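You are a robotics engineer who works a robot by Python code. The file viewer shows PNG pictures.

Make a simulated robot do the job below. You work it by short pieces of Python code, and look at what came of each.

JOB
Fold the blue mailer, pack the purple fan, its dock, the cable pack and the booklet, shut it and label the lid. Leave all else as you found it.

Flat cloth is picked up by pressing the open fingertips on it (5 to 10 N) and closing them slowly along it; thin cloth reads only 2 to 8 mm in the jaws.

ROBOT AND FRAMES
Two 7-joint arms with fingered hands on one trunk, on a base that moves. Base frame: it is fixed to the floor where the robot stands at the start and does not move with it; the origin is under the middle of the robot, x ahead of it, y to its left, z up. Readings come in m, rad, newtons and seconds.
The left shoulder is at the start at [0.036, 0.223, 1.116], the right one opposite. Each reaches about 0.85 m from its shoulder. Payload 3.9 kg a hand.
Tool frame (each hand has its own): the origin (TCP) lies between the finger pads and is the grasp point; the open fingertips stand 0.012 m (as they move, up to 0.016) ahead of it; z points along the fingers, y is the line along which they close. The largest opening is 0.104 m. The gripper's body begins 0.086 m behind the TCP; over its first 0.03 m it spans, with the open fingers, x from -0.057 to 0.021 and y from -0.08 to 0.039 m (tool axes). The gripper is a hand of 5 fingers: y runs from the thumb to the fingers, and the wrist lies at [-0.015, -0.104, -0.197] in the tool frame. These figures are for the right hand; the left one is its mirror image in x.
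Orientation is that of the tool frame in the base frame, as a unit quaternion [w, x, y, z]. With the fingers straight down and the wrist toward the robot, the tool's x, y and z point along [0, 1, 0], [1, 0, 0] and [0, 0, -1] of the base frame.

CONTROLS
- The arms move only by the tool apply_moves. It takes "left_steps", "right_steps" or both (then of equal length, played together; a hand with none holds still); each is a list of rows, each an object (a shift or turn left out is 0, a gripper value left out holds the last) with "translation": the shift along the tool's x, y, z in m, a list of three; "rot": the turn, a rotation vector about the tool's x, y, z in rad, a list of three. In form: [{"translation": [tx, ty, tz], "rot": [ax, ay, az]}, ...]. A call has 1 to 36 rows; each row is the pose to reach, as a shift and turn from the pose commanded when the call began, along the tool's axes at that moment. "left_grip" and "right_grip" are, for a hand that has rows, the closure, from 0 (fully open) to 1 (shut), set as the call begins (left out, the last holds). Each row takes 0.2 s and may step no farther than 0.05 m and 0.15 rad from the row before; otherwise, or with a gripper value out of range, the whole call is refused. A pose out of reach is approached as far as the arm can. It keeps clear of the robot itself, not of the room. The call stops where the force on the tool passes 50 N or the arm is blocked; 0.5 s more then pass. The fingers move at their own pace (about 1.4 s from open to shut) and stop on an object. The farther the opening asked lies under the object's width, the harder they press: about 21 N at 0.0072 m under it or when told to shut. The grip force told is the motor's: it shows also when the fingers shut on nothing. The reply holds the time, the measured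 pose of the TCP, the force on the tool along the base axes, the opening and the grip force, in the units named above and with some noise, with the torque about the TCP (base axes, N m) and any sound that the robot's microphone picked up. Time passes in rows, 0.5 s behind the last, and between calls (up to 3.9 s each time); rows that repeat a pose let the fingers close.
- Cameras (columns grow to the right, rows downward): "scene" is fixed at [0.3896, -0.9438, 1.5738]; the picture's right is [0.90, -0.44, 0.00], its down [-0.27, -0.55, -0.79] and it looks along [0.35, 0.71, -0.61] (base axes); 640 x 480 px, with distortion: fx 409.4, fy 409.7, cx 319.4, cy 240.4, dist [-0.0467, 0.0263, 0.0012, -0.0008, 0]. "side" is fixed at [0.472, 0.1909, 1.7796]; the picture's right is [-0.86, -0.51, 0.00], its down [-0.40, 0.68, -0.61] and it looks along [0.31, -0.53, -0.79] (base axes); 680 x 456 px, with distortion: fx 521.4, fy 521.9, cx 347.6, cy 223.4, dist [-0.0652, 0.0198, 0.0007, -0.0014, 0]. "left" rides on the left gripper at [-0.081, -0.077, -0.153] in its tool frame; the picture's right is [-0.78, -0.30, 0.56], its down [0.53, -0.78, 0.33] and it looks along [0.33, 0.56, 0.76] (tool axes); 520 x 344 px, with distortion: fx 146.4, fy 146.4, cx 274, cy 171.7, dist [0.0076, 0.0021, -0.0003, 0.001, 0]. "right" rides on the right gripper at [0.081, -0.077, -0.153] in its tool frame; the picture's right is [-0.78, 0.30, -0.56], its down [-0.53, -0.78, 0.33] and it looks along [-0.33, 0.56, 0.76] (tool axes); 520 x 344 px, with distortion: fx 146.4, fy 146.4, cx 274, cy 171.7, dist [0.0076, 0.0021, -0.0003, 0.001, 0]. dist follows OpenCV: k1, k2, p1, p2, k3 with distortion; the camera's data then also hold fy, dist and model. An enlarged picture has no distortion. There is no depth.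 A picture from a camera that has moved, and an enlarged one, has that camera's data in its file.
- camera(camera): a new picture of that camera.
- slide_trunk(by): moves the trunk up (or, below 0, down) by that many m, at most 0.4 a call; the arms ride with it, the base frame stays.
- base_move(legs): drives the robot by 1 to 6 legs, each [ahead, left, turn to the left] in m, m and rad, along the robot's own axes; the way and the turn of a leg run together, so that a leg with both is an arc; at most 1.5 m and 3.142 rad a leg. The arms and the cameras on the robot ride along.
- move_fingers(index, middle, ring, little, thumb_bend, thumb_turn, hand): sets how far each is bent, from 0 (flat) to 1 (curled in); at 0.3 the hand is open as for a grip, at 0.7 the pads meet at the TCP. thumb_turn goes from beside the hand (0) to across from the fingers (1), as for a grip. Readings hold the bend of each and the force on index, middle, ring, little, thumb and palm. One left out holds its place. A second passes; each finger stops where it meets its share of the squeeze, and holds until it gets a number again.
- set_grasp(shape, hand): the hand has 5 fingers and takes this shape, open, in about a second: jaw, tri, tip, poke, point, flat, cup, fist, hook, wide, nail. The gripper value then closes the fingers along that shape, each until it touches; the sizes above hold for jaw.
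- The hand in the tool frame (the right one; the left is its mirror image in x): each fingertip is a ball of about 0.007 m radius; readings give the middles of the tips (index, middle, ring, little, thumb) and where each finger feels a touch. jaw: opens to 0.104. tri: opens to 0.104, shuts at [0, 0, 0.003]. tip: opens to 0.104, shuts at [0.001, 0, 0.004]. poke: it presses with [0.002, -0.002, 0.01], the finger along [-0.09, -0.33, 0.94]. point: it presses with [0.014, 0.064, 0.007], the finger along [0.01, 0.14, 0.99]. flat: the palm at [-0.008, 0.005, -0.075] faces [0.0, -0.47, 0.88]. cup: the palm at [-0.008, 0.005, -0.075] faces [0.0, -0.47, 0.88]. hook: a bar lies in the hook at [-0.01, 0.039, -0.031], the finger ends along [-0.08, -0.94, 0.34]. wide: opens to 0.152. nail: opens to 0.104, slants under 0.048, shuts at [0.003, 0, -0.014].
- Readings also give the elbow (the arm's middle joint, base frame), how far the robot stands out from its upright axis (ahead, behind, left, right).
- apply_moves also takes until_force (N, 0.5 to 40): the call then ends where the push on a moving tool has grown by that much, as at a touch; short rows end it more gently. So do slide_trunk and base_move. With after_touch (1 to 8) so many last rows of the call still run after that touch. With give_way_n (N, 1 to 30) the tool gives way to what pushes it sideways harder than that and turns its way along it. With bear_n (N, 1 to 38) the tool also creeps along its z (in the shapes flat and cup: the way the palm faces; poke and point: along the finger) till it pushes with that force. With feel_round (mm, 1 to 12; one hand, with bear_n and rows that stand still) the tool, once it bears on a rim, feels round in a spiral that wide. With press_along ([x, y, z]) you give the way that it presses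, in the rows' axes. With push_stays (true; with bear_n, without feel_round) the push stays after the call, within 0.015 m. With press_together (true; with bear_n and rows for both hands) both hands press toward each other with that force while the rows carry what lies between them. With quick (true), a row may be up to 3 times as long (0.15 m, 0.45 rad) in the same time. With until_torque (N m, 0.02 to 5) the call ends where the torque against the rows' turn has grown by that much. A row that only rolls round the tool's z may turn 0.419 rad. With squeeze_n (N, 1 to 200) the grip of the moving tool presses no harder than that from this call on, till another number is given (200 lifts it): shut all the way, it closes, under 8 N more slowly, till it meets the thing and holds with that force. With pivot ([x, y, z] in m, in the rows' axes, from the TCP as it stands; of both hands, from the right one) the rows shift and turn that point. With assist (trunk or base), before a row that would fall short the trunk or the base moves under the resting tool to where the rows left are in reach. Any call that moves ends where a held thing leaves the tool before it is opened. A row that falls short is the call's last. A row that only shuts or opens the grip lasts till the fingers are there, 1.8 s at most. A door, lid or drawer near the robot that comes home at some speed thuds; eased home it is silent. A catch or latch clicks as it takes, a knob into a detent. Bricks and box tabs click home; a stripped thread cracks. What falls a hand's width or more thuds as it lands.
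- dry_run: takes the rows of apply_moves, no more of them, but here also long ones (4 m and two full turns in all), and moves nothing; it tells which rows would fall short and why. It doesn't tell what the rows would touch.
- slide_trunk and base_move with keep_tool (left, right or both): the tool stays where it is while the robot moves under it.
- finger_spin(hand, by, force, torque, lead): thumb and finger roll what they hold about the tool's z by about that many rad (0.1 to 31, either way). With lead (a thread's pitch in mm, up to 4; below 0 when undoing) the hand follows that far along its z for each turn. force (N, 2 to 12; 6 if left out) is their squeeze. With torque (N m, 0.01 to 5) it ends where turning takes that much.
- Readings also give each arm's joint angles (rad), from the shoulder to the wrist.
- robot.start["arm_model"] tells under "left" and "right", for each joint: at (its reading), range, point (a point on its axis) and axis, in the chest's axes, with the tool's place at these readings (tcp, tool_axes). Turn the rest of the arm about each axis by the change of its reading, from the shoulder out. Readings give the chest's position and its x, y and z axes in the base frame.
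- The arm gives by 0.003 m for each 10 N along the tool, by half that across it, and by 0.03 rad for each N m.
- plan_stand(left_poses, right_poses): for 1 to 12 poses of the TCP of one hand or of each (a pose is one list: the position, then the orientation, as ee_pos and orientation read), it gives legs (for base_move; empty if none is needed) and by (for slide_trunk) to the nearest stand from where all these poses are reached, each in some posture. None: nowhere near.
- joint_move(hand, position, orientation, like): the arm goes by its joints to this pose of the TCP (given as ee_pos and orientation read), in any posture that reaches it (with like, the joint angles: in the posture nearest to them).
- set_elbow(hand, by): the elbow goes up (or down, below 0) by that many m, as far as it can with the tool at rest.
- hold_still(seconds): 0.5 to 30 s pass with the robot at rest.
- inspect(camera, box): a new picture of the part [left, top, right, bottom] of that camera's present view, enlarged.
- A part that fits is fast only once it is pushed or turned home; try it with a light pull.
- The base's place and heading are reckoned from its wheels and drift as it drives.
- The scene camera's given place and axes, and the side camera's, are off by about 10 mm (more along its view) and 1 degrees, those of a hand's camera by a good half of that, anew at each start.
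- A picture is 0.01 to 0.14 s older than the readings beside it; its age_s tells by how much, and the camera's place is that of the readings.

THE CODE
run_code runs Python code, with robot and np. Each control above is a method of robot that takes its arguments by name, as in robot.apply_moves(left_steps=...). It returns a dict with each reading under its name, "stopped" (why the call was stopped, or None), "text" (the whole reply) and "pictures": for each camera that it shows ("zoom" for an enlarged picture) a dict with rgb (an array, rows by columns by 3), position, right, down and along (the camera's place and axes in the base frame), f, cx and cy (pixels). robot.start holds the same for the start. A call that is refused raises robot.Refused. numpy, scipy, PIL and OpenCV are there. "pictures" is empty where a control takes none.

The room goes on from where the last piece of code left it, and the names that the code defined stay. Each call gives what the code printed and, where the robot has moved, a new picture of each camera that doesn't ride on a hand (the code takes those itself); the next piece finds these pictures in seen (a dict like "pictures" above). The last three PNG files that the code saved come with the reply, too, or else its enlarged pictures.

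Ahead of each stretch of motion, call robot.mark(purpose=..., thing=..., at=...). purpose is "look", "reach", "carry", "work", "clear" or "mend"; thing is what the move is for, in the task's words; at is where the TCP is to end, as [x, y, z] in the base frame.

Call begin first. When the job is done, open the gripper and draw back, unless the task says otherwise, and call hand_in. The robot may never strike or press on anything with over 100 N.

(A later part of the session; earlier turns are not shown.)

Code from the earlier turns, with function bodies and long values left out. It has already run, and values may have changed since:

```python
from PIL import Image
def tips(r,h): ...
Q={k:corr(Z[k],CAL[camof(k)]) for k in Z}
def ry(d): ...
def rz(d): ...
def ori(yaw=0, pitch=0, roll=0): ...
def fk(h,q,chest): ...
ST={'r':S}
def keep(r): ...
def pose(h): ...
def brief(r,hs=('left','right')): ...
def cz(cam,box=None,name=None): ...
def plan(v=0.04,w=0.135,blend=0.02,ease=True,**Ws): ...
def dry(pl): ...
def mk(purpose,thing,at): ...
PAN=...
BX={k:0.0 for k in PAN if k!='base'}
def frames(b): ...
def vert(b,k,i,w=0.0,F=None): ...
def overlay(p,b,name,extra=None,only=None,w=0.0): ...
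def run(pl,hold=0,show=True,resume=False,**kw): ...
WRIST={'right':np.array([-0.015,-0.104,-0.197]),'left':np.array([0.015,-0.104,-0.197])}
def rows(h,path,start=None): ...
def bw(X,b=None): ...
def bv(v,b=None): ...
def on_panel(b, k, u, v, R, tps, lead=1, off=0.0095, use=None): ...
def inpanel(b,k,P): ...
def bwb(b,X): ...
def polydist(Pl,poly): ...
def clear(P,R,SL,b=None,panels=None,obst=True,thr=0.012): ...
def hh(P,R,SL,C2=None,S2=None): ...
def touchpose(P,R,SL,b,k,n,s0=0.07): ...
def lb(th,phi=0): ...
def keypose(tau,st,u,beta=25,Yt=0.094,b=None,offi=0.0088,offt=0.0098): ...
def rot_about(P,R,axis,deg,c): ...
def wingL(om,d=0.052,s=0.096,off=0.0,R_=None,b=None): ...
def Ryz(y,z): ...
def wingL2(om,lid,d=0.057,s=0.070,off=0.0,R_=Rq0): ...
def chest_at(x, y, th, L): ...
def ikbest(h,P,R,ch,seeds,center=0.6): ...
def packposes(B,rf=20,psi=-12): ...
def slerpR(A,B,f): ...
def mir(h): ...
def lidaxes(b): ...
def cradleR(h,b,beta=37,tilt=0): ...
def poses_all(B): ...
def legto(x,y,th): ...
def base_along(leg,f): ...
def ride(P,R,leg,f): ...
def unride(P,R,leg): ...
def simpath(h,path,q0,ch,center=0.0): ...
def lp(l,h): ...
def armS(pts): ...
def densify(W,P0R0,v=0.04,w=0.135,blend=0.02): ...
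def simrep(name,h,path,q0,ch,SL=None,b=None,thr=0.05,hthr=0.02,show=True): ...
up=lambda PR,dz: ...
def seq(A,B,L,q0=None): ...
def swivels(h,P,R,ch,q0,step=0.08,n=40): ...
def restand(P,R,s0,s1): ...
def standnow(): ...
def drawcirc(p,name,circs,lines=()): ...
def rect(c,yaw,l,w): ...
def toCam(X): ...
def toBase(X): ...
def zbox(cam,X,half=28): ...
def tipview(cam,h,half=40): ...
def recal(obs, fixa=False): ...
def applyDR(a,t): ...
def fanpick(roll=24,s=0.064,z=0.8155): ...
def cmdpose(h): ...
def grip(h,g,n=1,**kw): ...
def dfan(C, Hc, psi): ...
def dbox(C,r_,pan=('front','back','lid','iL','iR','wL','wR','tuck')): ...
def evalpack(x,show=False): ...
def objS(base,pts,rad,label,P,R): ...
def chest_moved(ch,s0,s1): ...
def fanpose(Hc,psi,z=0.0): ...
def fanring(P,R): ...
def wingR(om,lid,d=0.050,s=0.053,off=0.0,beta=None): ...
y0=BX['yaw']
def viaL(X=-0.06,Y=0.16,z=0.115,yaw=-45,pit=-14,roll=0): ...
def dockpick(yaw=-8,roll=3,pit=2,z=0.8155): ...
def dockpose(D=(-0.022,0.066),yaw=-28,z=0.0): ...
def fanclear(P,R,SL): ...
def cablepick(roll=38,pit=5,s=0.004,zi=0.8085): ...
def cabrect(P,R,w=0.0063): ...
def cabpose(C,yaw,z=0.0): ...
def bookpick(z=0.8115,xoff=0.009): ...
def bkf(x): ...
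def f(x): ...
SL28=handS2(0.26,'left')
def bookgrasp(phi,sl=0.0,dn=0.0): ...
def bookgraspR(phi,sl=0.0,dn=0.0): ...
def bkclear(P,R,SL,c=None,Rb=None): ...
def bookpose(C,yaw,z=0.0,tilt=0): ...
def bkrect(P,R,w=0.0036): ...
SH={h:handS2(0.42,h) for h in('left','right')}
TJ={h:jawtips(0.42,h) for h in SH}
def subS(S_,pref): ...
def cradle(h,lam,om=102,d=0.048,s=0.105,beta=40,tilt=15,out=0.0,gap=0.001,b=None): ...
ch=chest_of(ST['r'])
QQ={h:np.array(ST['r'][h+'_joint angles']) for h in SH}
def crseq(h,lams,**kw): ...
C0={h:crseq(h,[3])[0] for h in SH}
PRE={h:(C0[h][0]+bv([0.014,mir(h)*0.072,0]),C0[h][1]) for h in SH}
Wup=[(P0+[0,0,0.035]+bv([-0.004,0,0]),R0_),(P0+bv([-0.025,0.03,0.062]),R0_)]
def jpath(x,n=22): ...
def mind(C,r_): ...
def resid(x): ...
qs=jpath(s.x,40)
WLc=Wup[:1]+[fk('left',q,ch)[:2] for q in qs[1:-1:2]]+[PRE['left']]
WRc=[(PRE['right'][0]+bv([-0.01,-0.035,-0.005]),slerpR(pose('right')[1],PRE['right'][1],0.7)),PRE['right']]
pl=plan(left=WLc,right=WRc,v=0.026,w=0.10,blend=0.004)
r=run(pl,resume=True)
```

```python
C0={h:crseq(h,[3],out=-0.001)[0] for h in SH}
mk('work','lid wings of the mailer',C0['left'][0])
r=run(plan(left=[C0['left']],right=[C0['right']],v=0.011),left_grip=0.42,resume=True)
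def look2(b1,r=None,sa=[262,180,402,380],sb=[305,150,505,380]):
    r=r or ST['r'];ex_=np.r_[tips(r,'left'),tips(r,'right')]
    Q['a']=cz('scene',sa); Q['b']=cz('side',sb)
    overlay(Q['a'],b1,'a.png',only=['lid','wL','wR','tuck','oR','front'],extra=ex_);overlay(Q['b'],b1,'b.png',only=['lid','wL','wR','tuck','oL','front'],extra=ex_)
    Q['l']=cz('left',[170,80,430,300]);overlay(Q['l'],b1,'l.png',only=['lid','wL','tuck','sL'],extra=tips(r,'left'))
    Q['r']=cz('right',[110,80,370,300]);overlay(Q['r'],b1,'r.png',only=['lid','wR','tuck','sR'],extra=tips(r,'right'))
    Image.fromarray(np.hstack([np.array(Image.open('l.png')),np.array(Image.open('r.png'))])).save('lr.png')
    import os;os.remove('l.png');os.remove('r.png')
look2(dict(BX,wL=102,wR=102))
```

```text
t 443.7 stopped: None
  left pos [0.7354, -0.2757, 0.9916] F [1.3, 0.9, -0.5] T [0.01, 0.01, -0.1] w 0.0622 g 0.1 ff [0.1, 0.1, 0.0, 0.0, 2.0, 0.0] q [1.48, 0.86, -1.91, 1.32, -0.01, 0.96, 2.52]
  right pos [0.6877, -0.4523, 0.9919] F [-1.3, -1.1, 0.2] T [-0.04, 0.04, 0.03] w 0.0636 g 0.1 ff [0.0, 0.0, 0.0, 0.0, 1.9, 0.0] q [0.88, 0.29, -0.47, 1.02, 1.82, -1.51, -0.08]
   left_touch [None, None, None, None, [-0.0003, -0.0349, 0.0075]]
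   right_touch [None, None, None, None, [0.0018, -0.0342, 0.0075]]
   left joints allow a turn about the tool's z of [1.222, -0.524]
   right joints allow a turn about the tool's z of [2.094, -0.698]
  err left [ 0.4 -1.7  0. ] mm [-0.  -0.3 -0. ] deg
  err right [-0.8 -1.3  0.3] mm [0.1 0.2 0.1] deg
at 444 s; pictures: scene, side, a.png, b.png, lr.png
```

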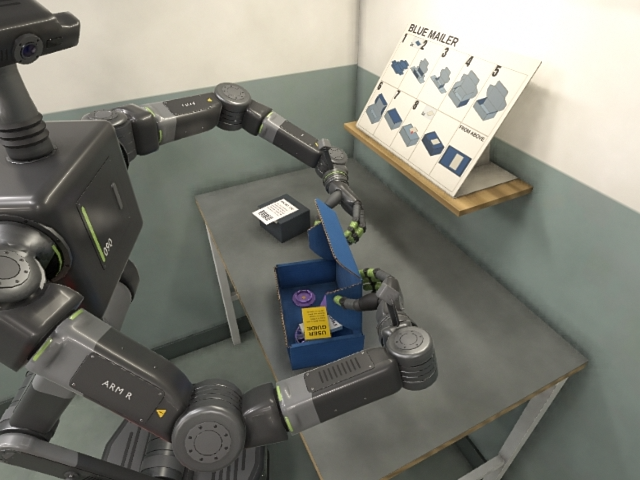

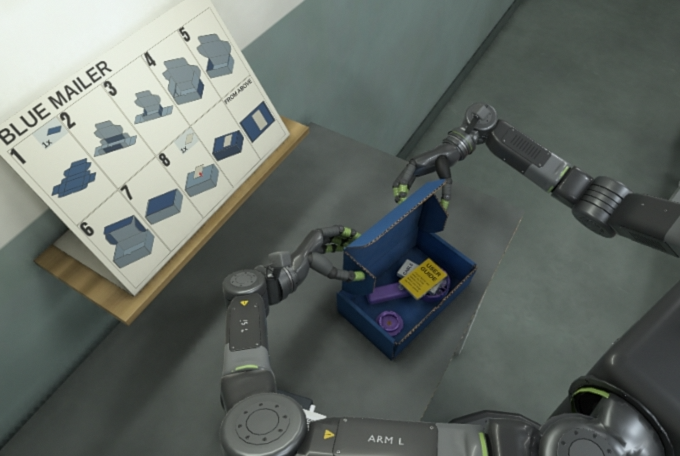

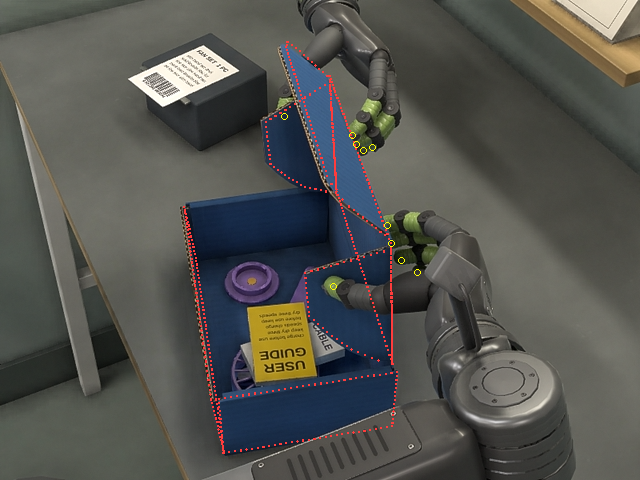

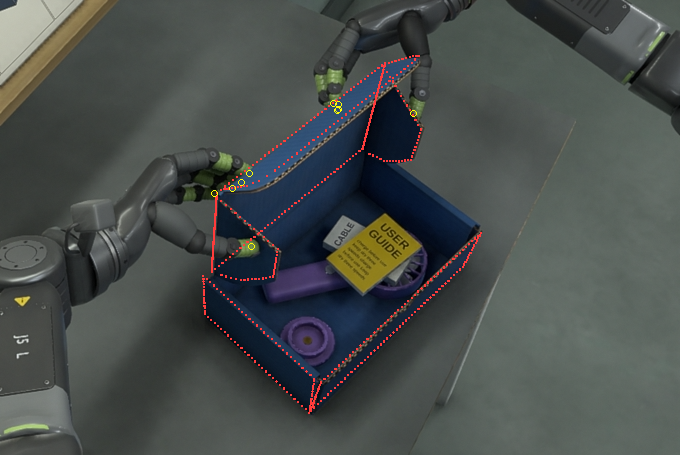

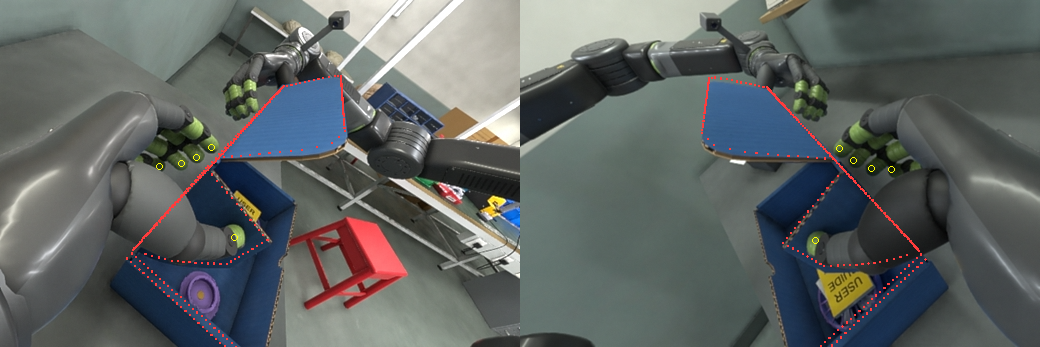

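```python
def both(lams,v=0.009,**kw):
    W={h:crseq(h,lams,out=-0.001) for h in SH};return run(plan(left=W['left'],right=W['right'],v=v,w=0.07,blend=0.002),**kw)
mk('work','lid of the mailer',crseq('left',[52])[0][0])
r=both([5,9,13,17,21,25,30],resume=True)
look2(dict(BX,wL=102,wR=102,lid=31))
```

```text
t 446.0 stopped: None
  left pos [0.6943, -0.2641, 0.9577] F [0.6, 1.1, 1.9] T [0.03, -0.01, -0.04] w 0.0608 g 0.1 ff [0.4, 0.1, 0.0, 0.0, 1.7, 0.1] q [1.26, 0.98, -1.74, 1.48, 0.03, 0.88, 2.02]
  right pos [0.6461, -0.4411, 0.9603] F [1.9, -1.4, 0.9] T [0.02, -0.04, -0.04] w 0.0578 g 4.3 ff [2.8, 0.3, 0.0, 0.0, 1.8, 0.1] q [0.65, 0.33, -0.39, 1.26, 1.88, -1.43, -0.44]
   left_touch [[-0.0071, 0.0332, 0.0073], None, None, None, [-0.0012, -0.034, 0.0072]]
   right_touch [[0.0067, 0.0344, 0.0072], [-0.0083, 0.0309, 0.0082], None, None, [0.001, -0.0302, 0.007]]
   left joints allow a turn about the tool's z of [1.396, -0.873]
   right joints allow a turn about the tool's z of [2.967, -0.873]
  err left [ 0.6 -1.1 -1.2] mm [0.  0.2 0.1] deg
  err right [-1.  -0.9  1.4] mm [ 0.1 -0.2 -0.1] deg
at 446 s; pictures: scene, side, a.png, b.png, lr.png
```

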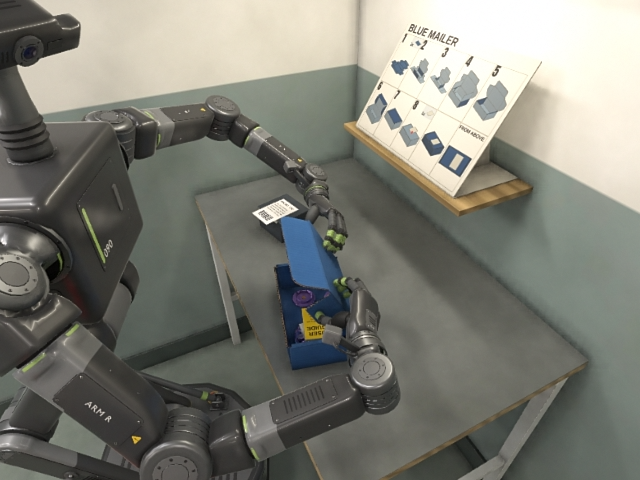

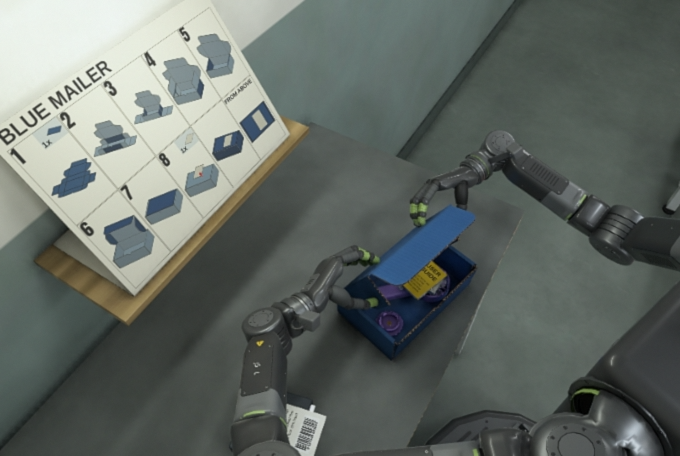

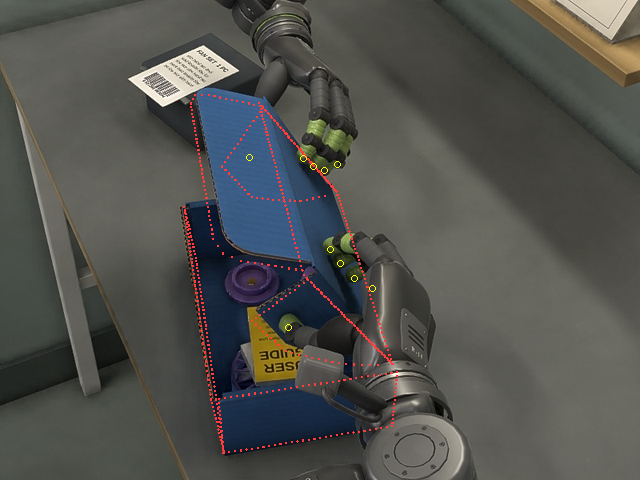

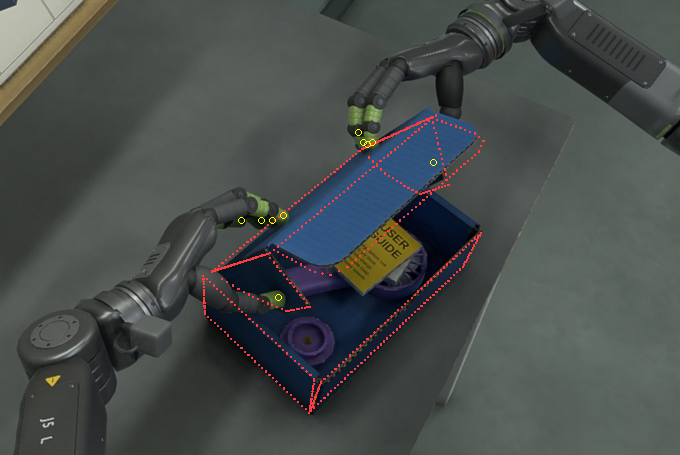

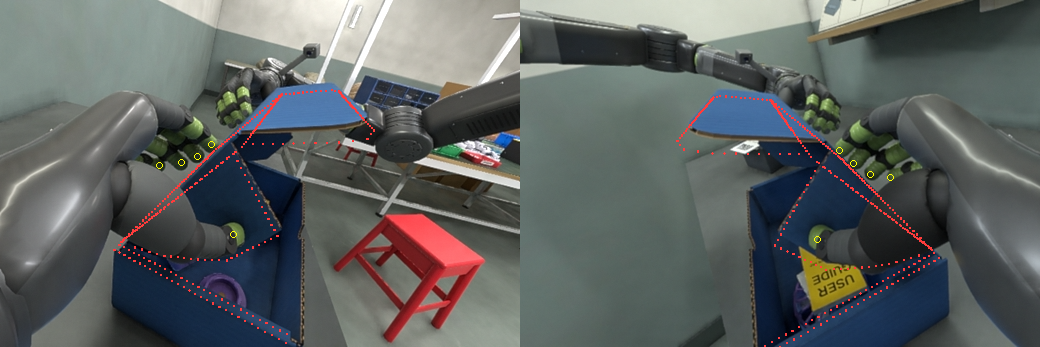

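```python
r=both([34,38,42,46,49,52],resume=True,until_force=7)
look2(dict(BX,wL=102,wR=102,lid=52),sa=[250,200,400,390],sb=[305,170,505,380])
```

```text
t 448.2 stopped: None
  left pos [0.6724, -0.2562, 0.9258] F [-1.2, 1.0, 1.7] T [0.04, 0.01, -0.04] w 0.0595 g 0.1 ff [0.9, 0.1, 0.0, 0.0, 1.4, 0.0] q [1.1, 0.98, -1.63, 1.47, 0.04, 0.95, 1.63]
  right pos [0.6252, -0.4362, 0.9282] F [-0.8, -1.1, 2.2] T [0.03, -0.01, -0.01] w 0.058 g 0.3 ff [0.5, 1.2, 0.2, 0.1, 1.4, 0.1] q [0.56, 0.3, -0.33, 1.25, 1.92, -1.48, -0.82]
   left_touch [[-0.007, 0.0332, 0.0074], None, None, None, [-0.0004, -0.0329, 0.0067]]
   right_touch [[0.0062, 0.032, 0.008], [-0.0086, 0.0305, 0.0092], None, None, [0.0011, -0.032, 0.0072]]
   left joints allow a turn about the tool's z of [5.411, -1.222]
   right joints allow a turn about the tool's z of [3.84, -0.873]
  err left [-0.4  1.3  0.2] mm [-0.1 -0.  -0.1] deg
  err right [-1.  -1.4  2.6] mm [-0.1 -0.   0.1] deg
at 448 s; pictures: scene, side, a.png, b.png, lr.png
```

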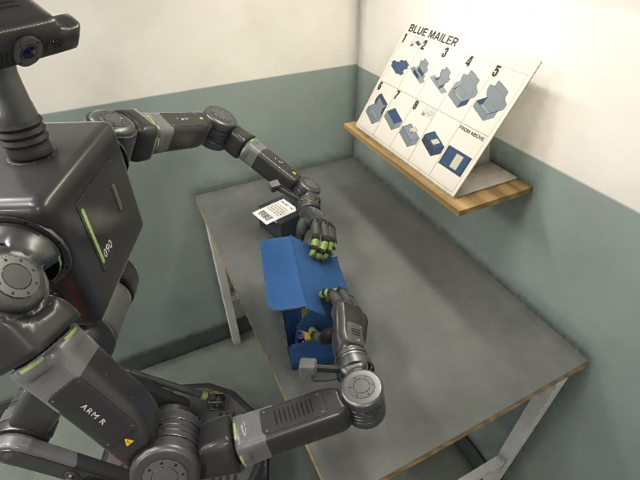

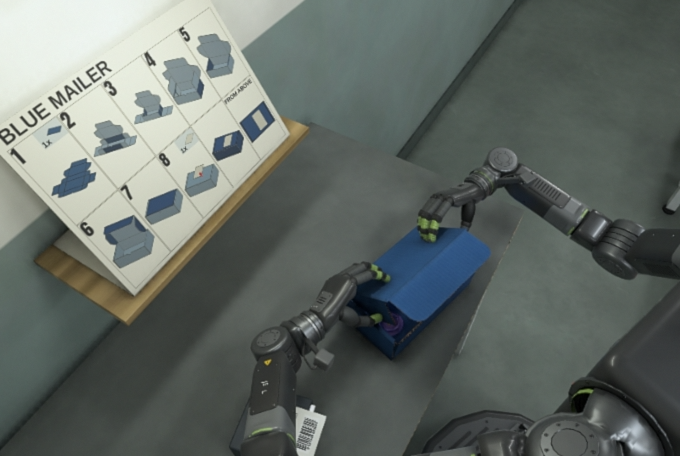

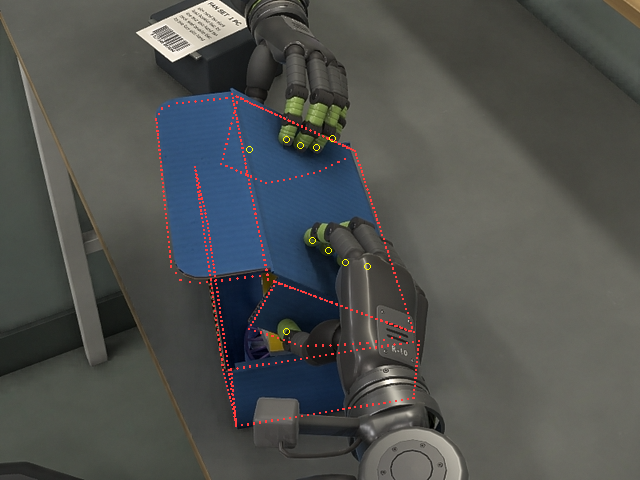

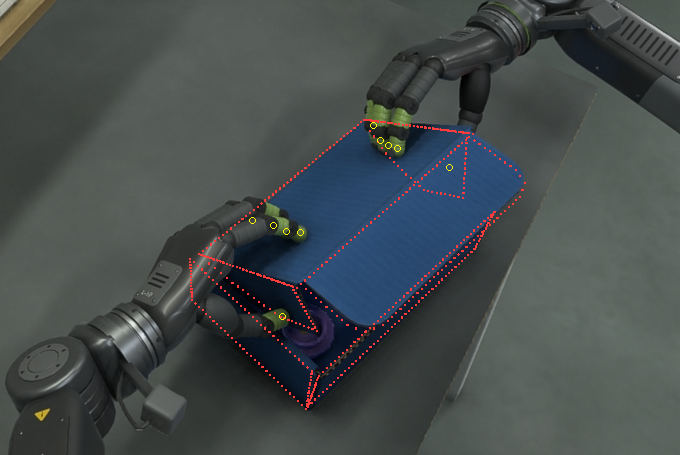

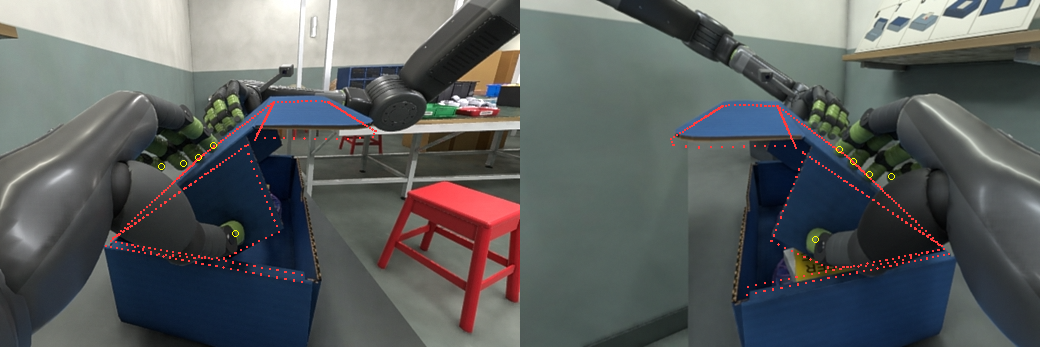

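```python
BX.update(lid=51.5,tuck=33,wL=91,wR=91)
def tuckR(roll,pit,yaw=0): return rz(BX['yaw']+yaw)@ry(-pit)@ori(0,0,roll)
STH=subS(SH['right'],'thumb');SFI=subS(SH['right'],'f')
def gapto(P,R,S_,b,k):
    F=frames(b)[k];return (polydist((P+S_[0][:,:3]@R.T-F[:3,3])@F[:3,:3],PAN[k][3])-S_[0][:,3]).min()
def tuckpose(lam,th,R,t=0.056,Y=-0.006,off=0.0):
    bb=dict(BX,lid=lam,tuck=th);P,_=on_panel(bb,'tuck',t,Y,R,TJ['right'],lead=4,use=[4],off=0.0095);n=-frames(bb)['tuck'][:3,2]
    return touchpose(P,R,STH,bb,'tuck',n,s0=0.02)[0]+n*off,R
def tuckboth(lam,th,R,Y=-0.006):
    bb=dict(BX,lid=lam,tuck=th)
    for t in np.arange(0.01,0.075,0.001):
        P,_=tuckpose(lam,th,R,t,Y)
        if gapto(P,R,SFI,bb,'lid')<0.0005: return t,(P,R)
    return t,(P,R)
QR=np.array(ST['r']['right_joint angles']);PR,RR=pose('right');CLs=pose('left')[0]+SH['left'][0][:,:3]@pose('left')[1].T
for roll,pit in((20,20),(20,30),(35,28),(35,38),(50,40)):
    R=tuckR(roll,pit);t1,e1=tuckboth(54,105,R);t2,e2=tuckboth(67,104,R)
    print(roll,pit,'t',round(t1,3),round(t2,3),clear(*e1,SH['right'],dict(BX,lid=54,tuck=105),thr=0.012),clear(*e2,SH['right'],dict(BX,lid=67,tuck=104),thr=0.012),hh(*e1,SH['right'],CLs,SH['left']),'wrist',(e2[0]+R@WRIST['right']).round(3))
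    s0=tuckpose(52,33,R,off=0.012)
    W=[(PR+bv([0,-0.05,0.006]),RR),(PR+bv([-0.02,-0.05,0.075]),slerpR(RR,R,0.6)),(s0[0]+bv([0,-0.03,0.015]),R),s0,tuckpose(53,70,R),e1,e2]
    simrep('   ','right',densify(W,(PR,RR),v=0.02),QR,ch)
```

```text
20 20 t 0.049 0.036 [('lid', 'f2', 0), ('tuck', 'thumb', 0)] [('lid', 'f2', 0), ('tuck', 'thumb', 0)] ('f0', 'f0', 51) wrist [ 0.443 -0.383  1.051]
      20 err 0.000 margin 0.06 j4 wd 0.25-0.54 q [ 0.3  0.3 -0.9  2.2 -0.1 -1.3  1. ] el [ 0.25 -0.56  0.9 ] {}
20 30 t 0.057 0.046 [('lid', 'f1', 0), ('tuck', 'thumb', 0)] [('front', 'thumb', 5), ('lid', 'f2', 0), ('tuck', 'thumb', 0)] ('f0', 'f0', 52) wrist [ 0.418 -0.377  1.018]
      20 err 0.000 margin 0.01 j4 wd 0.24-0.54 q [ 0.1  0.2 -0.8  2.2 -0.3 -1.   0.8] el [ 0.18 -0.51  0.88] {}
35 28 t 0.053 0.04 [('lid', 'f2', 0), ('tuck', 'thumb', 0)] [('front', 'thumb', 11), ('lid', 'f2', 0), ('tuck', 'thumb', 0)] ('f0', 'f0', 52) wrist [ 0.424 -0.425  1.004]
      19 err 0.000 margin 0.06 j4 wd 0.25-0.54 q [ 0.   0.2 -0.6  2.2  0.1 -0.8  0.7] el [ 0.16 -0.51  0.88] {}
35 38 t 0.06 0.05 [('lid', 'f2', 0), ('tuck', 'thumb', 0)] [('front', 'thumb', 2), ('lid', 'f2', 0), ('tuck', 'thumb', 0)] ('f0', 'f0', 55) wrist [ 0.407 -0.42   0.97 ]
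      19 err 0.000 margin 0.04 j4 wd 0.25-0.54 q [-0.2  0.1 -0.5  2.2  0.2 -0.5  0.3] el [ 0.12 -0.46  0.88] {}
50 40 t 0.043 0.041 [('lid', 'palm', -4), ('wR', 'palm', 2), ('tuck', 'palm', -4)] [('front', 'thumb', 10), ('lid', 'palm', -9), ('wR', 'palm', -4), ('tuck', 'palm', -9)] ('f0', 'f0', 60) wrist [ 0.42  -0.461  0.945]
      18 err 0.000 margin 0.15 j4 wd 0.28-0.54 q [-0.1  0.3 -0.5  2.1  0.8 -0.3  0. ] el [ 0.13 -0.52  0.88] {}
at 448 s; pictures: none, as the robot has not moved
```

```python
for roll,p0,p1,p2 in((18,-10,22,24),(25,-10,24,26),(10,-10,20,22)):
    t1,e1=tuckboth(54,105,tuckR(roll,p1));t2,e2=tuckboth(67,104,tuckR(roll,p2));print(roll,round(t1,3),round(t2,3),clear(*e2,SH['right'],dict(BX,lid=67,tuck=104),thr=0.015))
    s0=tuckpose(51.5,33,tuckR(roll,p0),t=0.058,off=0.008);TH=[33,48,63,78,92]
    Wt=[tuckpose(np.interp(a,[33,105],[51.5,54]),a,tuckR(roll,np.interp(a,[33,105],[p0,p1])),t=np.interp(a,[33,80,105],[0.058,0.057,t1])) for a in TH]+[e1]
    print('   finger gaps',[round(gapto(*w,SFI,dict(BX,lid=np.interp(a,[33,105],[51.5,54])),'lid')*1000) for w,a in zip(Wt,TH+[105])])
    W=[(PR+bv([0,-0.045,0.008]),RR),(PR+bv([-0.015,-0.035,0.07]),slerpR(RR,s0[1],0.55)),(s0[0]+bv([0,-0.035,0.014]),slerpR(RR,s0[1],0.95)),s0]
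    q=simrep('to','right',densify(W,(PR,RR),v=0.02),QR,ch,SH['right'],BX,hthr=0.02)
    q=simrep('fold','right',densify(Wt+[e2],s0,v=0.01),q,ch)
PL,RL=pose('left');u_,n_,Y_=lidaxes(BX)
print(((tips(ST['r'],'left')-bw([0,0,0]))@rz(y0)*1000).round(1),((tips(ST['r'],'right')-bw([0,0,0]))@rz(y0)*1000).round(1))
for ds in(0.008,0.012,0.016):
    P=PL+Y_*0.011-u_*ds;print(ds,clear(P,RL,SH['left'],BX,thr=0.012))
print(PAN['sL'],vert(BX,'sL',0)-bw([0,0,0]),[((vert(BX,'sL',i)-bw([0,0,0]))@rz(y0)).round(4) for i in range(4)])
```

```text
18 0.051 0.041 [('front', 'thumb', 10), ('lid', 'f2', 0), ('tuck', 'thumb', 0)]
   finger gaps [-2, -8, -6, -7, -7, 0]
  to 14 err 0.000 margin 0.18 j6 wd 0.33-0.54 q [ 0.9  0.3 -0.9  2.1  0.7 -1.8  1.3] el [ 0.39 -0.61  1.01] {'lid': ('f0', 5), 'wR': ('thumb', 11), 'oR': ('thumb', 18), 'sR': ('thumb', 18), 'tuck': ('thumb', 8)}
  fold 9 err 0.000 margin 0.22 j6 wd 0.31-0.34 q [ 0.6  0.5 -1.3  2.2 -0.2 -1.3  1.4] el [ 0.29 -0.63  0.96] {}
25 0.051 0.041 [('front', 'thumb', 10), ('lid', 'f2', 0), ('tuck', 'thumb', 0)]
   finger gaps [-5, -8, -7, -8, -7, 0]
  to 14 err 0.000 margin 0.28 j6 wd 0.32-0.54 q [ 0.8  0.3 -0.9  2.1  0.7 -1.7  1.3] el [ 0.36 -0.61  1.  ] {'lid': ('f2', 2), 'wR': ('thumb', 10), 'oR': ('thumb', 18), 'sR': ('thumb', 18), 'tuck': ('thumb', 8)}
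  fold 8 err 0.000 margin 0.24 j4 wd 0.30-0.33 q [ 0.5  0.5 -1.1  2.2 -0.2 -1.1  1.4] el [ 0.25 -0.63  0.94] {}
10 0.051 0.04 [('front', 'thumb', 11), ('lid', 'f1', 0), ('tuck', 'thumb', 0)]
   finger gaps [0, -6, -8, -8, -7, 0]
  to 15 err 0.000 margin 0.07 j6 wd 0.33-0.54 q [ 1.   0.2 -1.   2.1  0.7 -1.9  1.3] el [ 0.41 -0.59  1.02] {'lid': ('f0', 4), 'wR': ('thumb', 10), 'oR': ('thumb', 18), 'sR': ('thumb', 18), 'tuck': ('thumb', 8)}
  fold 9 err 0.000 margin 0.10 j6 wd 0.32-0.35 q [ 0.8  0.4 -1.4  2.2 -0.1 -1.5  1.4] el [ 0.34 -0.62  0.98] {}
[[ -0.4  65.2 148.9]
 [ 13.3  67.1 137.7]
 [ 28.4  68.5 131.5]
 [ 45.1  78.5 131.2]
 [-29.9 114.3  99.1]] [[   0.3  -65.1  150.4]
 [  12.5  -68.7  139.8]
 [  25.8  -74.2  129.3]
 [  42.5  -82.7  129.5]
 [ -30.4 -114.8  103. ]]
0.008 [('lid', 'f0', 0), ('wL', 'thumb', 2), ('oL', 'thumb', 6), ('sL', 'thumb', 6), ('iL', 'thumb', 7)]
0.012 [('eFL', 'thumb', 12), ('lid', 'f0', 0), ('wL', 'thumb', 2), ('oL', 'thumb', 3), ('sL', 'thumb', 3), ('iL', 'thumb', 5)]
0.016 [('eFL', 'thumb', 11), ('lid', 'f0', 0), ('wL', 'thumb', 2), ('oL', 'thumb', 1), ('sL', 'thumb', 1), ('iL', 'thumb', 3)]
('oL', (0.079, 0), 0, [(0, 0.075), (0.006, 0.075), (0.006, -0.075), (0, -0.075)]) [-0.0406  0.1404  0.079 ] [array([-0.075 ,  0.1255,  0.079 ]), array([-0.075 ,  0.1195,  0.079 ]), array([0.075 , 0.1195, 0.079 ]), array([0.075 , 0.1255, 0.079 ])]
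at 448 s; pictures: none, as the robot has not moved
```

```python
roll=20
def tuckauto(lam,th,t,gap=0.003,off=0.0):
    bb=dict(BX,lid=lam,tuck=th)
    for p in np.arange(-12,35,0.5):
        w=tuckpose(lam,th,tuckR(roll,p),t,off=off)
        if gapto(*w,SFI,bb,'lid')>gap and clear(*w,SH['right'],bb,['tuck'],False,thr=-0.001)==[]: return p,w
TH=[33,45,57,69,81,93,105];AU=[tuckauto(np.interp(a,[33,105],[51.5,53.5]),a,np.interp(a,[33,80,105],[0.059,0.058,0.052]),gap=0.003 if a<100 else 0.0) for a in TH];print([a[0] for a in AU])
Wt=[a[1] for a in AU];s0=(Wt[0][0]+[0,0,0.009],Wt[0][1])
W=[(PR+bv([0,-0.045,0.008]),RR),(PR+bv([-0.015,-0.035,0.072]),slerpR(RR,s0[1],0.55)),(s0[0]+bv([0,-0.035,0.014]),slerpR(RR,s0[1],0.95)),s0]
pR=plan(right=W,v=0.025,blend=0.012)['right'];PRc=cmdpose('right')[0]
pR=[(PR+bv([0,-0.004,0]),RR),(PR+bv([0,-0.009,0.001]),RR)]+[w for w in pR if ((w[0]-PR)@bv([0,-1,0])>0.012 or w[0][2]>PR[2]+0.02)]
q=simrep('to','right',pR,QR,ch,SH['right'],BX,hthr=0.02);q=simrep('fold','right',densify(Wt,s0,v=0.01),q,ch)
PLh=PL+Y_*0.009-u_*0.0145
pL=[(PL+Y_*0.004,RL),(PL+Y_*0.009,RL)]+[(PL+Y_*0.009-u_*0.0145*min(1,i/4),RL) for i in range(1,len(pR)-1)]
pl={'left':pL,'right':pR};t=robot.dry_run(left_steps=rows('left',pL),right_steps=rows('right',pR))['text'];print(t.split('\n')[0]);assert 'every row' in t
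mk('reach','tuck flap of the mailer',s0[0])
r=run(pl,resume=True)
look2(dict(BX),sa=[250,200,400,390],sb=[305,170,505,380])
```

```text
[np.float64(-4.5), np.float64(5.5), np.float64(15.0), np.float64(23.5), np.float64(30.5), np.float64(30.5), np.float64(23.0)]
  to 15 err 0.000 margin 0.21 j6 wd 0.31-0.54 q [ 0.9  0.3 -0.9  2.2  0.6 -1.8  1.3] el [ 0.37 -0.6   1.  ] {'eFR': ('thumb', 17), 'lid': ('f0', 2), 'wR': ('thumb', -5), 'oR': ('thumb', 14), 'sR': ('thumb', 13), 'iR': ('thumb', 13), 'tuck': ('thumb', 9)}
  fold 8 err 0.000 margin 0.16 j4 wd 0.28-0.31 q [ 0.7  0.4 -1.2  2.2 -0.1 -1.3  1.3] el [ 0.3  -0.63  0.96] {}
every row is in reach
STOP stopped in row 5 (right hand): the held thing left the tool; the commanded pose is now the measured one
t 452.4 stopped: None
  left pos [0.6857, -0.2519, 0.9196] F [2.0, 0.1, 2.9] T [0.0, 0.04, 0.02] w 0.0611 g 1.5 ff [2.2, 0.1, 0.0, 0.1, 0.6, 0.1] q [1.09, 0.95, -1.62, 1.4, 0.04, 1.0, 1.63]
  right pos [0.5987, -0.3407, 0.9961] F [0.5, -0.4, 0.1] T [0.0, 0.03, -0.01] w 0.0592 g 0.1 ff [0.1, 0.1, 0.0, 0.0, 0.0, 0.1] q [0.83, 0.25, -0.86, 2.19, 0.58, -1.82, 1.25]
   left_touch [[-0.0062, 0.0333, 0.0081], None, None, None, [-0.0002, -0.0338, 0.0095]]
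   left joints allow a turn about the tool's z of [5.061, -1.222]
   right joints allow a turn about the tool's z of [1.571, -4.189]
  err left [-0.1 -1.5  2.7] mm [ 0.  -0.1  0.1] deg
  err right [ 0.6 -0.8  1.5] mm [ 0.4 -0.  -0.2] deg
at 452 s; pictures: scene, side, a.png, b.png, lr.png
```

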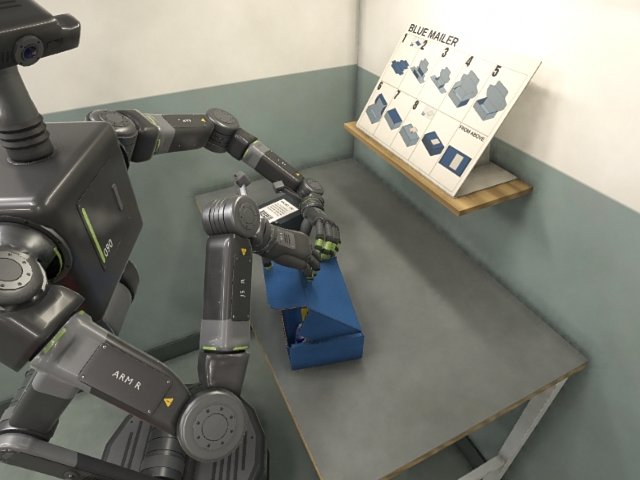

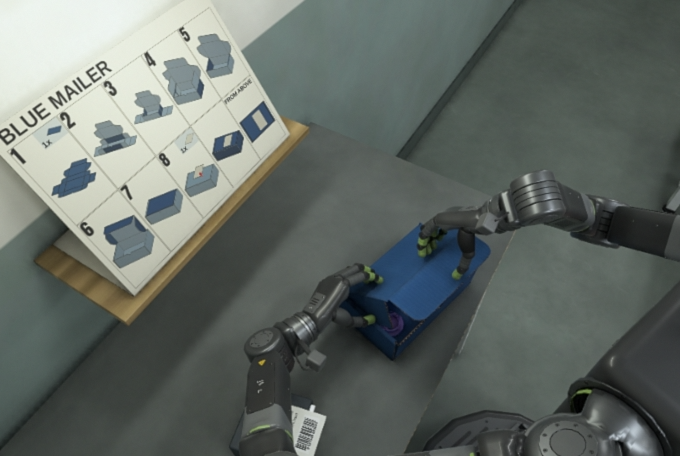

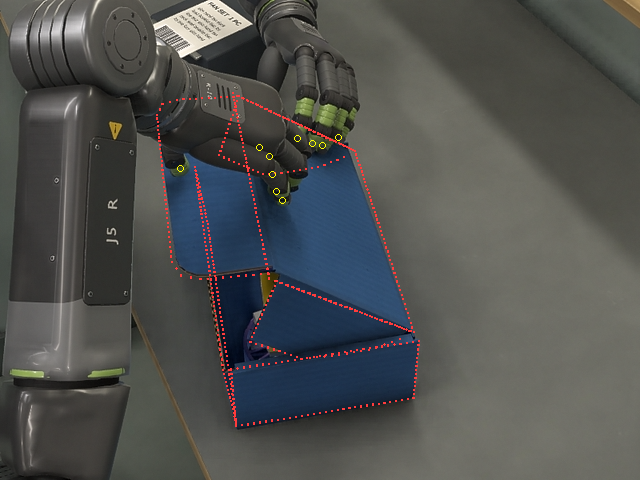

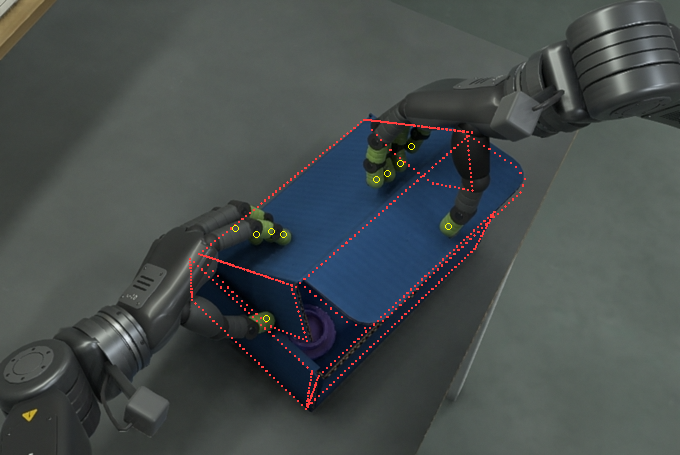

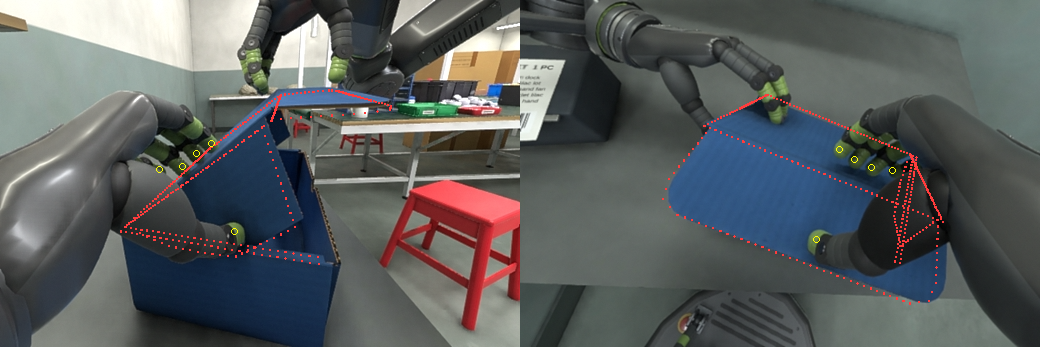

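```python
look2(BX)
brief(ST['r'])
print(PAN['lid'],PAN['tuck'],PAN['front'],PAN['wL'])
```

```text
t 452.4 stopped: None
  left pos [0.6857, -0.2519, 0.9196] F [2.0, 0.1, 2.9] T [0.0, 0.04, 0.02] w 0.0611 g 1.5 ff [2.2, 0.1, 0.0, 0.1, 0.6, 0.1] q [1.09, 0.95, -1.62, 1.4, 0.04, 1.0, 1.63]
  right pos [0.5987, -0.3407, 0.9961] F [0.5, -0.4, 0.1] T [0.0, 0.03, -0.01] w 0.0592 g 0.1 ff [0.1, 0.1, 0.0, 0.0, 0.0, 0.1] q [0.83, 0.25, -0.86, 2.19, 0.58, -1.82, 1.25]
   left_touch [[-0.0062, 0.0333, 0.0081], None, None, None, [-0.0002, -0.0338, 0.0095]]
   left joints allow a turn about the tool's z of [5.061, -1.222]
   right joints allow a turn about the tool's z of [1.571, -4.189]
('back', (0.078, 0), 0, [(0, 0.1155), (0.15, 0.1155), (0.15, -0.1155), (0, -0.1155)]) ('lid', (0.15, 0), 0, [(0, 0.1105), (0.052, 0.1105), (0.066, 0.105), (0.072, 0.09), (0.072, -0.09), (0.066, -0.105), (0.052, -0.1105), (0, -0.1105)]) ('base', (-0.0775, 0), 180, [(0, 0.123), (0.077, 0.123), (0.077, -0.123), (0, -0.123)]) ('lid', (0, 0.1155), 90, [(0, -0.003), (0.012, -0.005), (0.035, -0.021), (0.055, -0.045), (0.069, -0.066), (0.069, -0.119), (0, -0.143)])
at 452 s; pictures: a.png, b.png, lr.png
```

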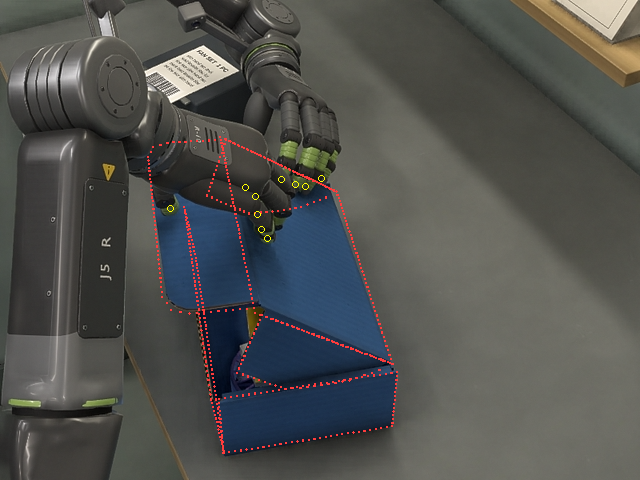

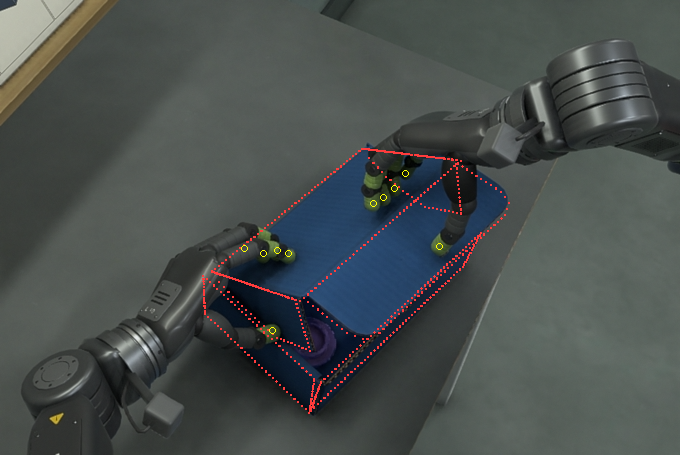

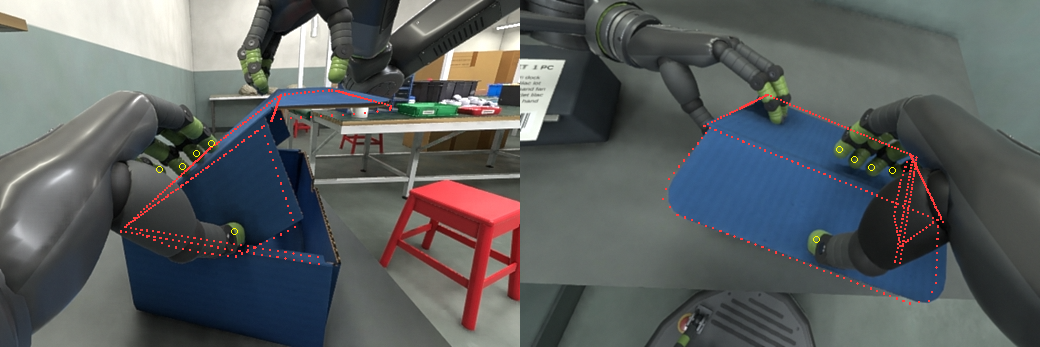

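```python
P,R=pose('left')
Pc,Rc=cmdpose('left')
tgt=Pc-u_*0.003
mk('work','blue mailer (hold it down at the left wall)',tgt+[0,0,-0.002])
st=rows('left',[(tgt,Rc)]*4)
r=keep(robot.apply_moves(left_steps=st,bear_n=8,press_along=(Rc.T@np.array([0,0,-1.])).tolist(),push_stays=True));brief(r)
print(tips(r,'left')[4], inpanel(BX,'base',tips(r,'left')[4]))
look2(BX)
```

```text
t 453.5 stopped: None
  left pos [0.6878, -0.2523, 0.9141] F [1.1, 1.8, 6.3] T [0.01, 0.04, 0.03] w 0.0596 g 0.6 ff [2.0, 0.7, 0.4, 0.1, 3.8, 0.0] q [1.09, 0.94, -1.62, 1.37, 0.04, 1.01, 1.62]
  right pos [0.5985, -0.3397, 0.9969] F [0.0, -0.2, 0.3] T [0.01, -0.02, 0.01] w 0.0592 g 0.1 ff [0.0, 0.0, 0.1, 0.0, 0.1, 0.1] q [0.83, 0.25, -0.86, 2.19, 0.58, -1.82, 1.25]
   left_mean force [0.34, 1.42, 5.13]
   left_still pressing with 8
   left_touch [[-0.0071, 0.0334, 0.0068], [0.0098, 0.0319, 0.0074], [0.0272, 0.027, 0.0049], None, [0.0026, -0.039, 0.0117]]
   right_mean force [0.54, -0.1, 0.18]
   left joints allow a turn about the tool's z of [1.396, -1.222]
[ 0.6754 -0.2264  0.8911] [[-0.0162  0.1223  0.0893]]
at 454 s; pictures: scene, side, a.png, b.png, lr.png
```

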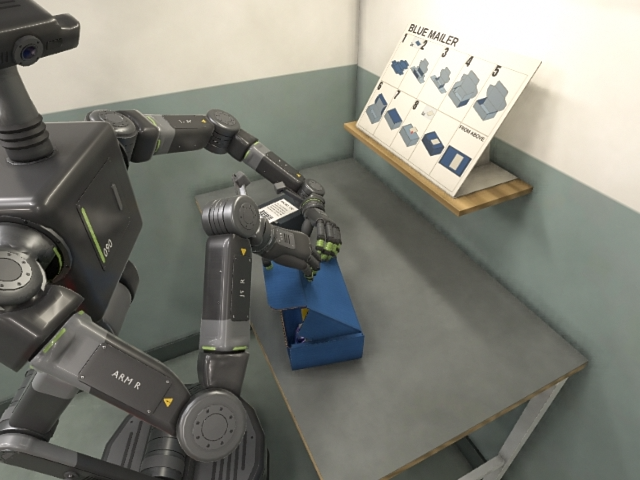

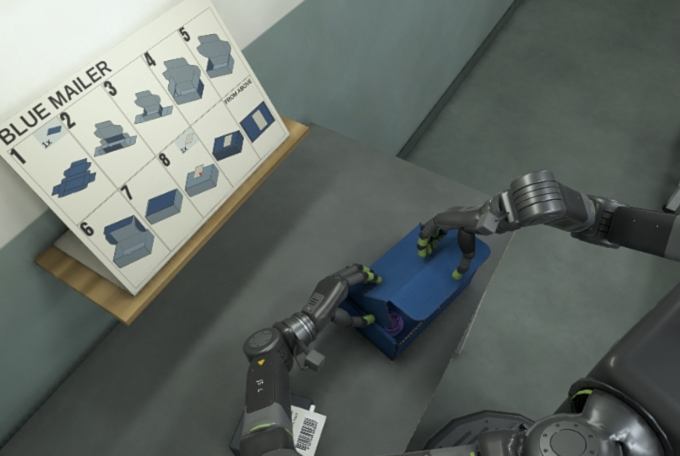

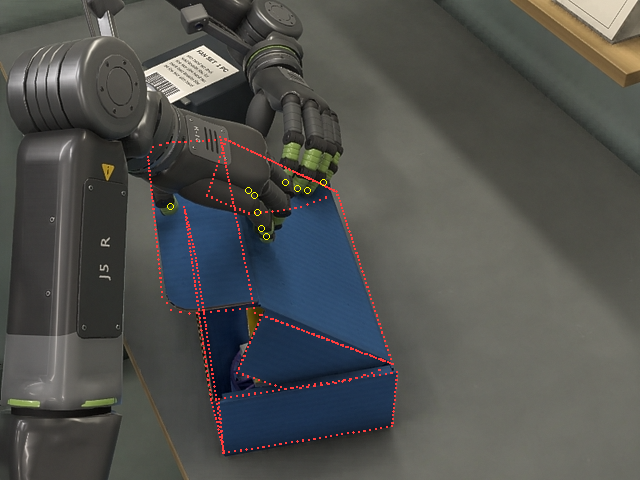

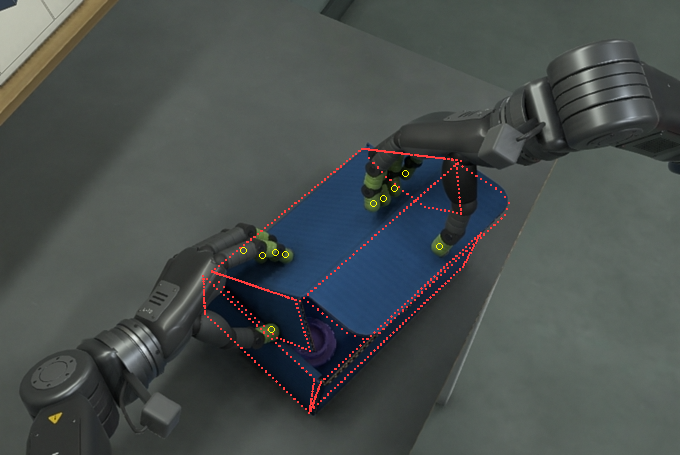

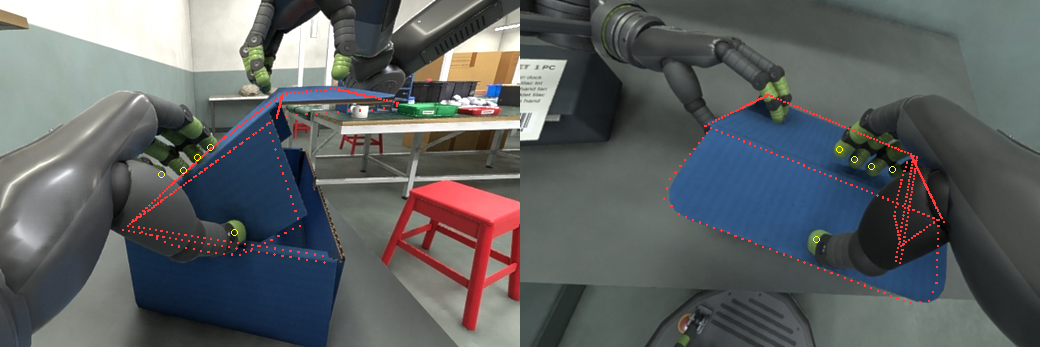

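```python
pl=plan(right=Wt,v=0.012,w=0.08,blend=0.005)
dry(pl)
for lam,th,W in zip([51.5]*7,[33,45,57,69,81,93,105],Wt):
    P,R=W;tp=P+np.array(TJ['right'])@R.T
    print(th,(inpanel(dict(BX,lid=53,tuck=th),'tuck',tp[4])*1000).round(1),(inpanel(dict(BX,lid=53,tuck=th),'lid',tp[:2])*1000).round(1).tolist())
```

```text
13 rows: every row is in reach
right fingertips at the last pose, as now bent (base frame): [[0.656, -0.348, 0.953], [0.655, -0.364, 0.947], [0.652, -0.381, 0.946], [0.647, -0.399, 0.953], [0.589, -0.336, 0.922]]
33 [[ 56.5  -6.  -14.3]] [[141.7, -0.0, -21.7], [138.4, -15.8, -16.3]]
45 [[ 56.4  -6.  -12.8]] [[143.4, -0.0, -20.1], [139.2, -15.8, -15.4]]
57 [[ 56.5  -6.  -11.5]] [[144.1, -0.0, -18.3], [139.1, -15.8, -14.3]]
69 [[ 56.9  -6.  -10.5]] [[143.1, -0.0, -16.2], [137.6, -15.8, -13.0]]
81 [[57.3 -6.  -9.7]] [[139.8, -0.0, -14.5], [133.9, -15.8, -12.0]]
93 [[55.3 -6.  -9.4]] [[127.6, -0.0, -13.8], [121.8, -15.8, -11.3]]
105 [[53.3 -6.  -9.4]] [[107.6, -0.0, -11.3], [102.1, -15.8, -8.0]]
at 454 s; pictures: scene, side
```

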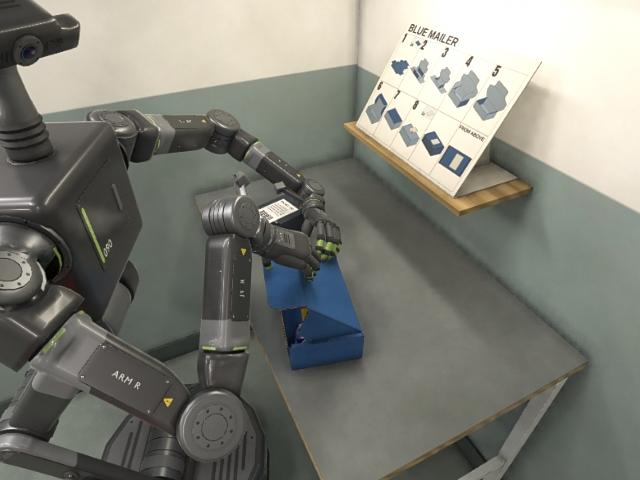

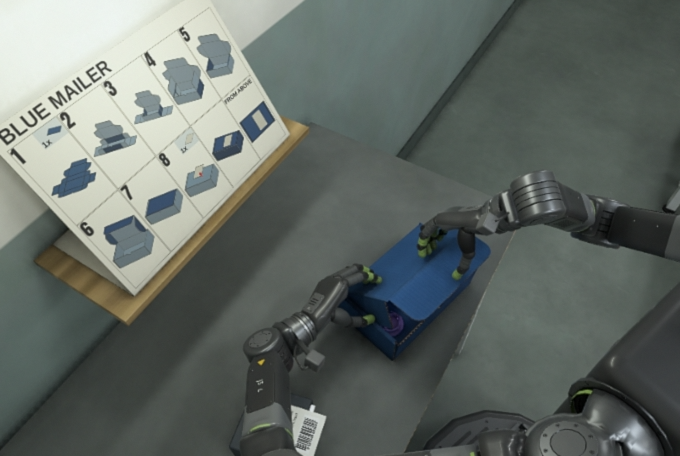

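```python
mk('work','blue mailer (fold the tuck in)',Wt[-1][0])
pl=plan(right=Wt[:4],v=0.012,w=0.08,blend=0.005)
r=run(pl)
look2(dict(BX,lid=53,tuck=69))
```

```text
t 455.8 stopped: None
  left pos [0.6876, -0.2512, 0.9131] F [1.6, 1.6, 6.5] T [0.13, 0.02, -0.01] w 0.0577 g 0.4 ff [0.7, 0.1, 0.3, 0.1, 7.0, 0.0] q [1.08, 0.93, -1.62, 1.36, 0.04, 1.02, 1.63]
  right pos [0.5924, -0.3393, 0.9658] F [-0.9, -0.8, 1.3] T [-0.01, 0.1, 0.03] w 0.0592 g 0.1 ff [0.0, 0.0, 0.0, 0.0, 1.7, 0.0] q [0.63, 0.41, -1.15, 2.37, -0.11, -1.47, 1.29]
   left_still pressing with 8
   left_touch [[-0.0071, 0.032, 0.0074], None, None, None, [0.0019, -0.037, 0.0111]]
   right_touch [None, None, None, None, [-0.0065, -0.0404, 0.011]]
   right joints allow a turn about the tool's z of [0.873, -3.665]
  err right [-3.5  0.   1.7] mm [-0.   0.1 -0.2] deg
at 456 s; pictures: scene, side, a.png, b.png, lr.png
```

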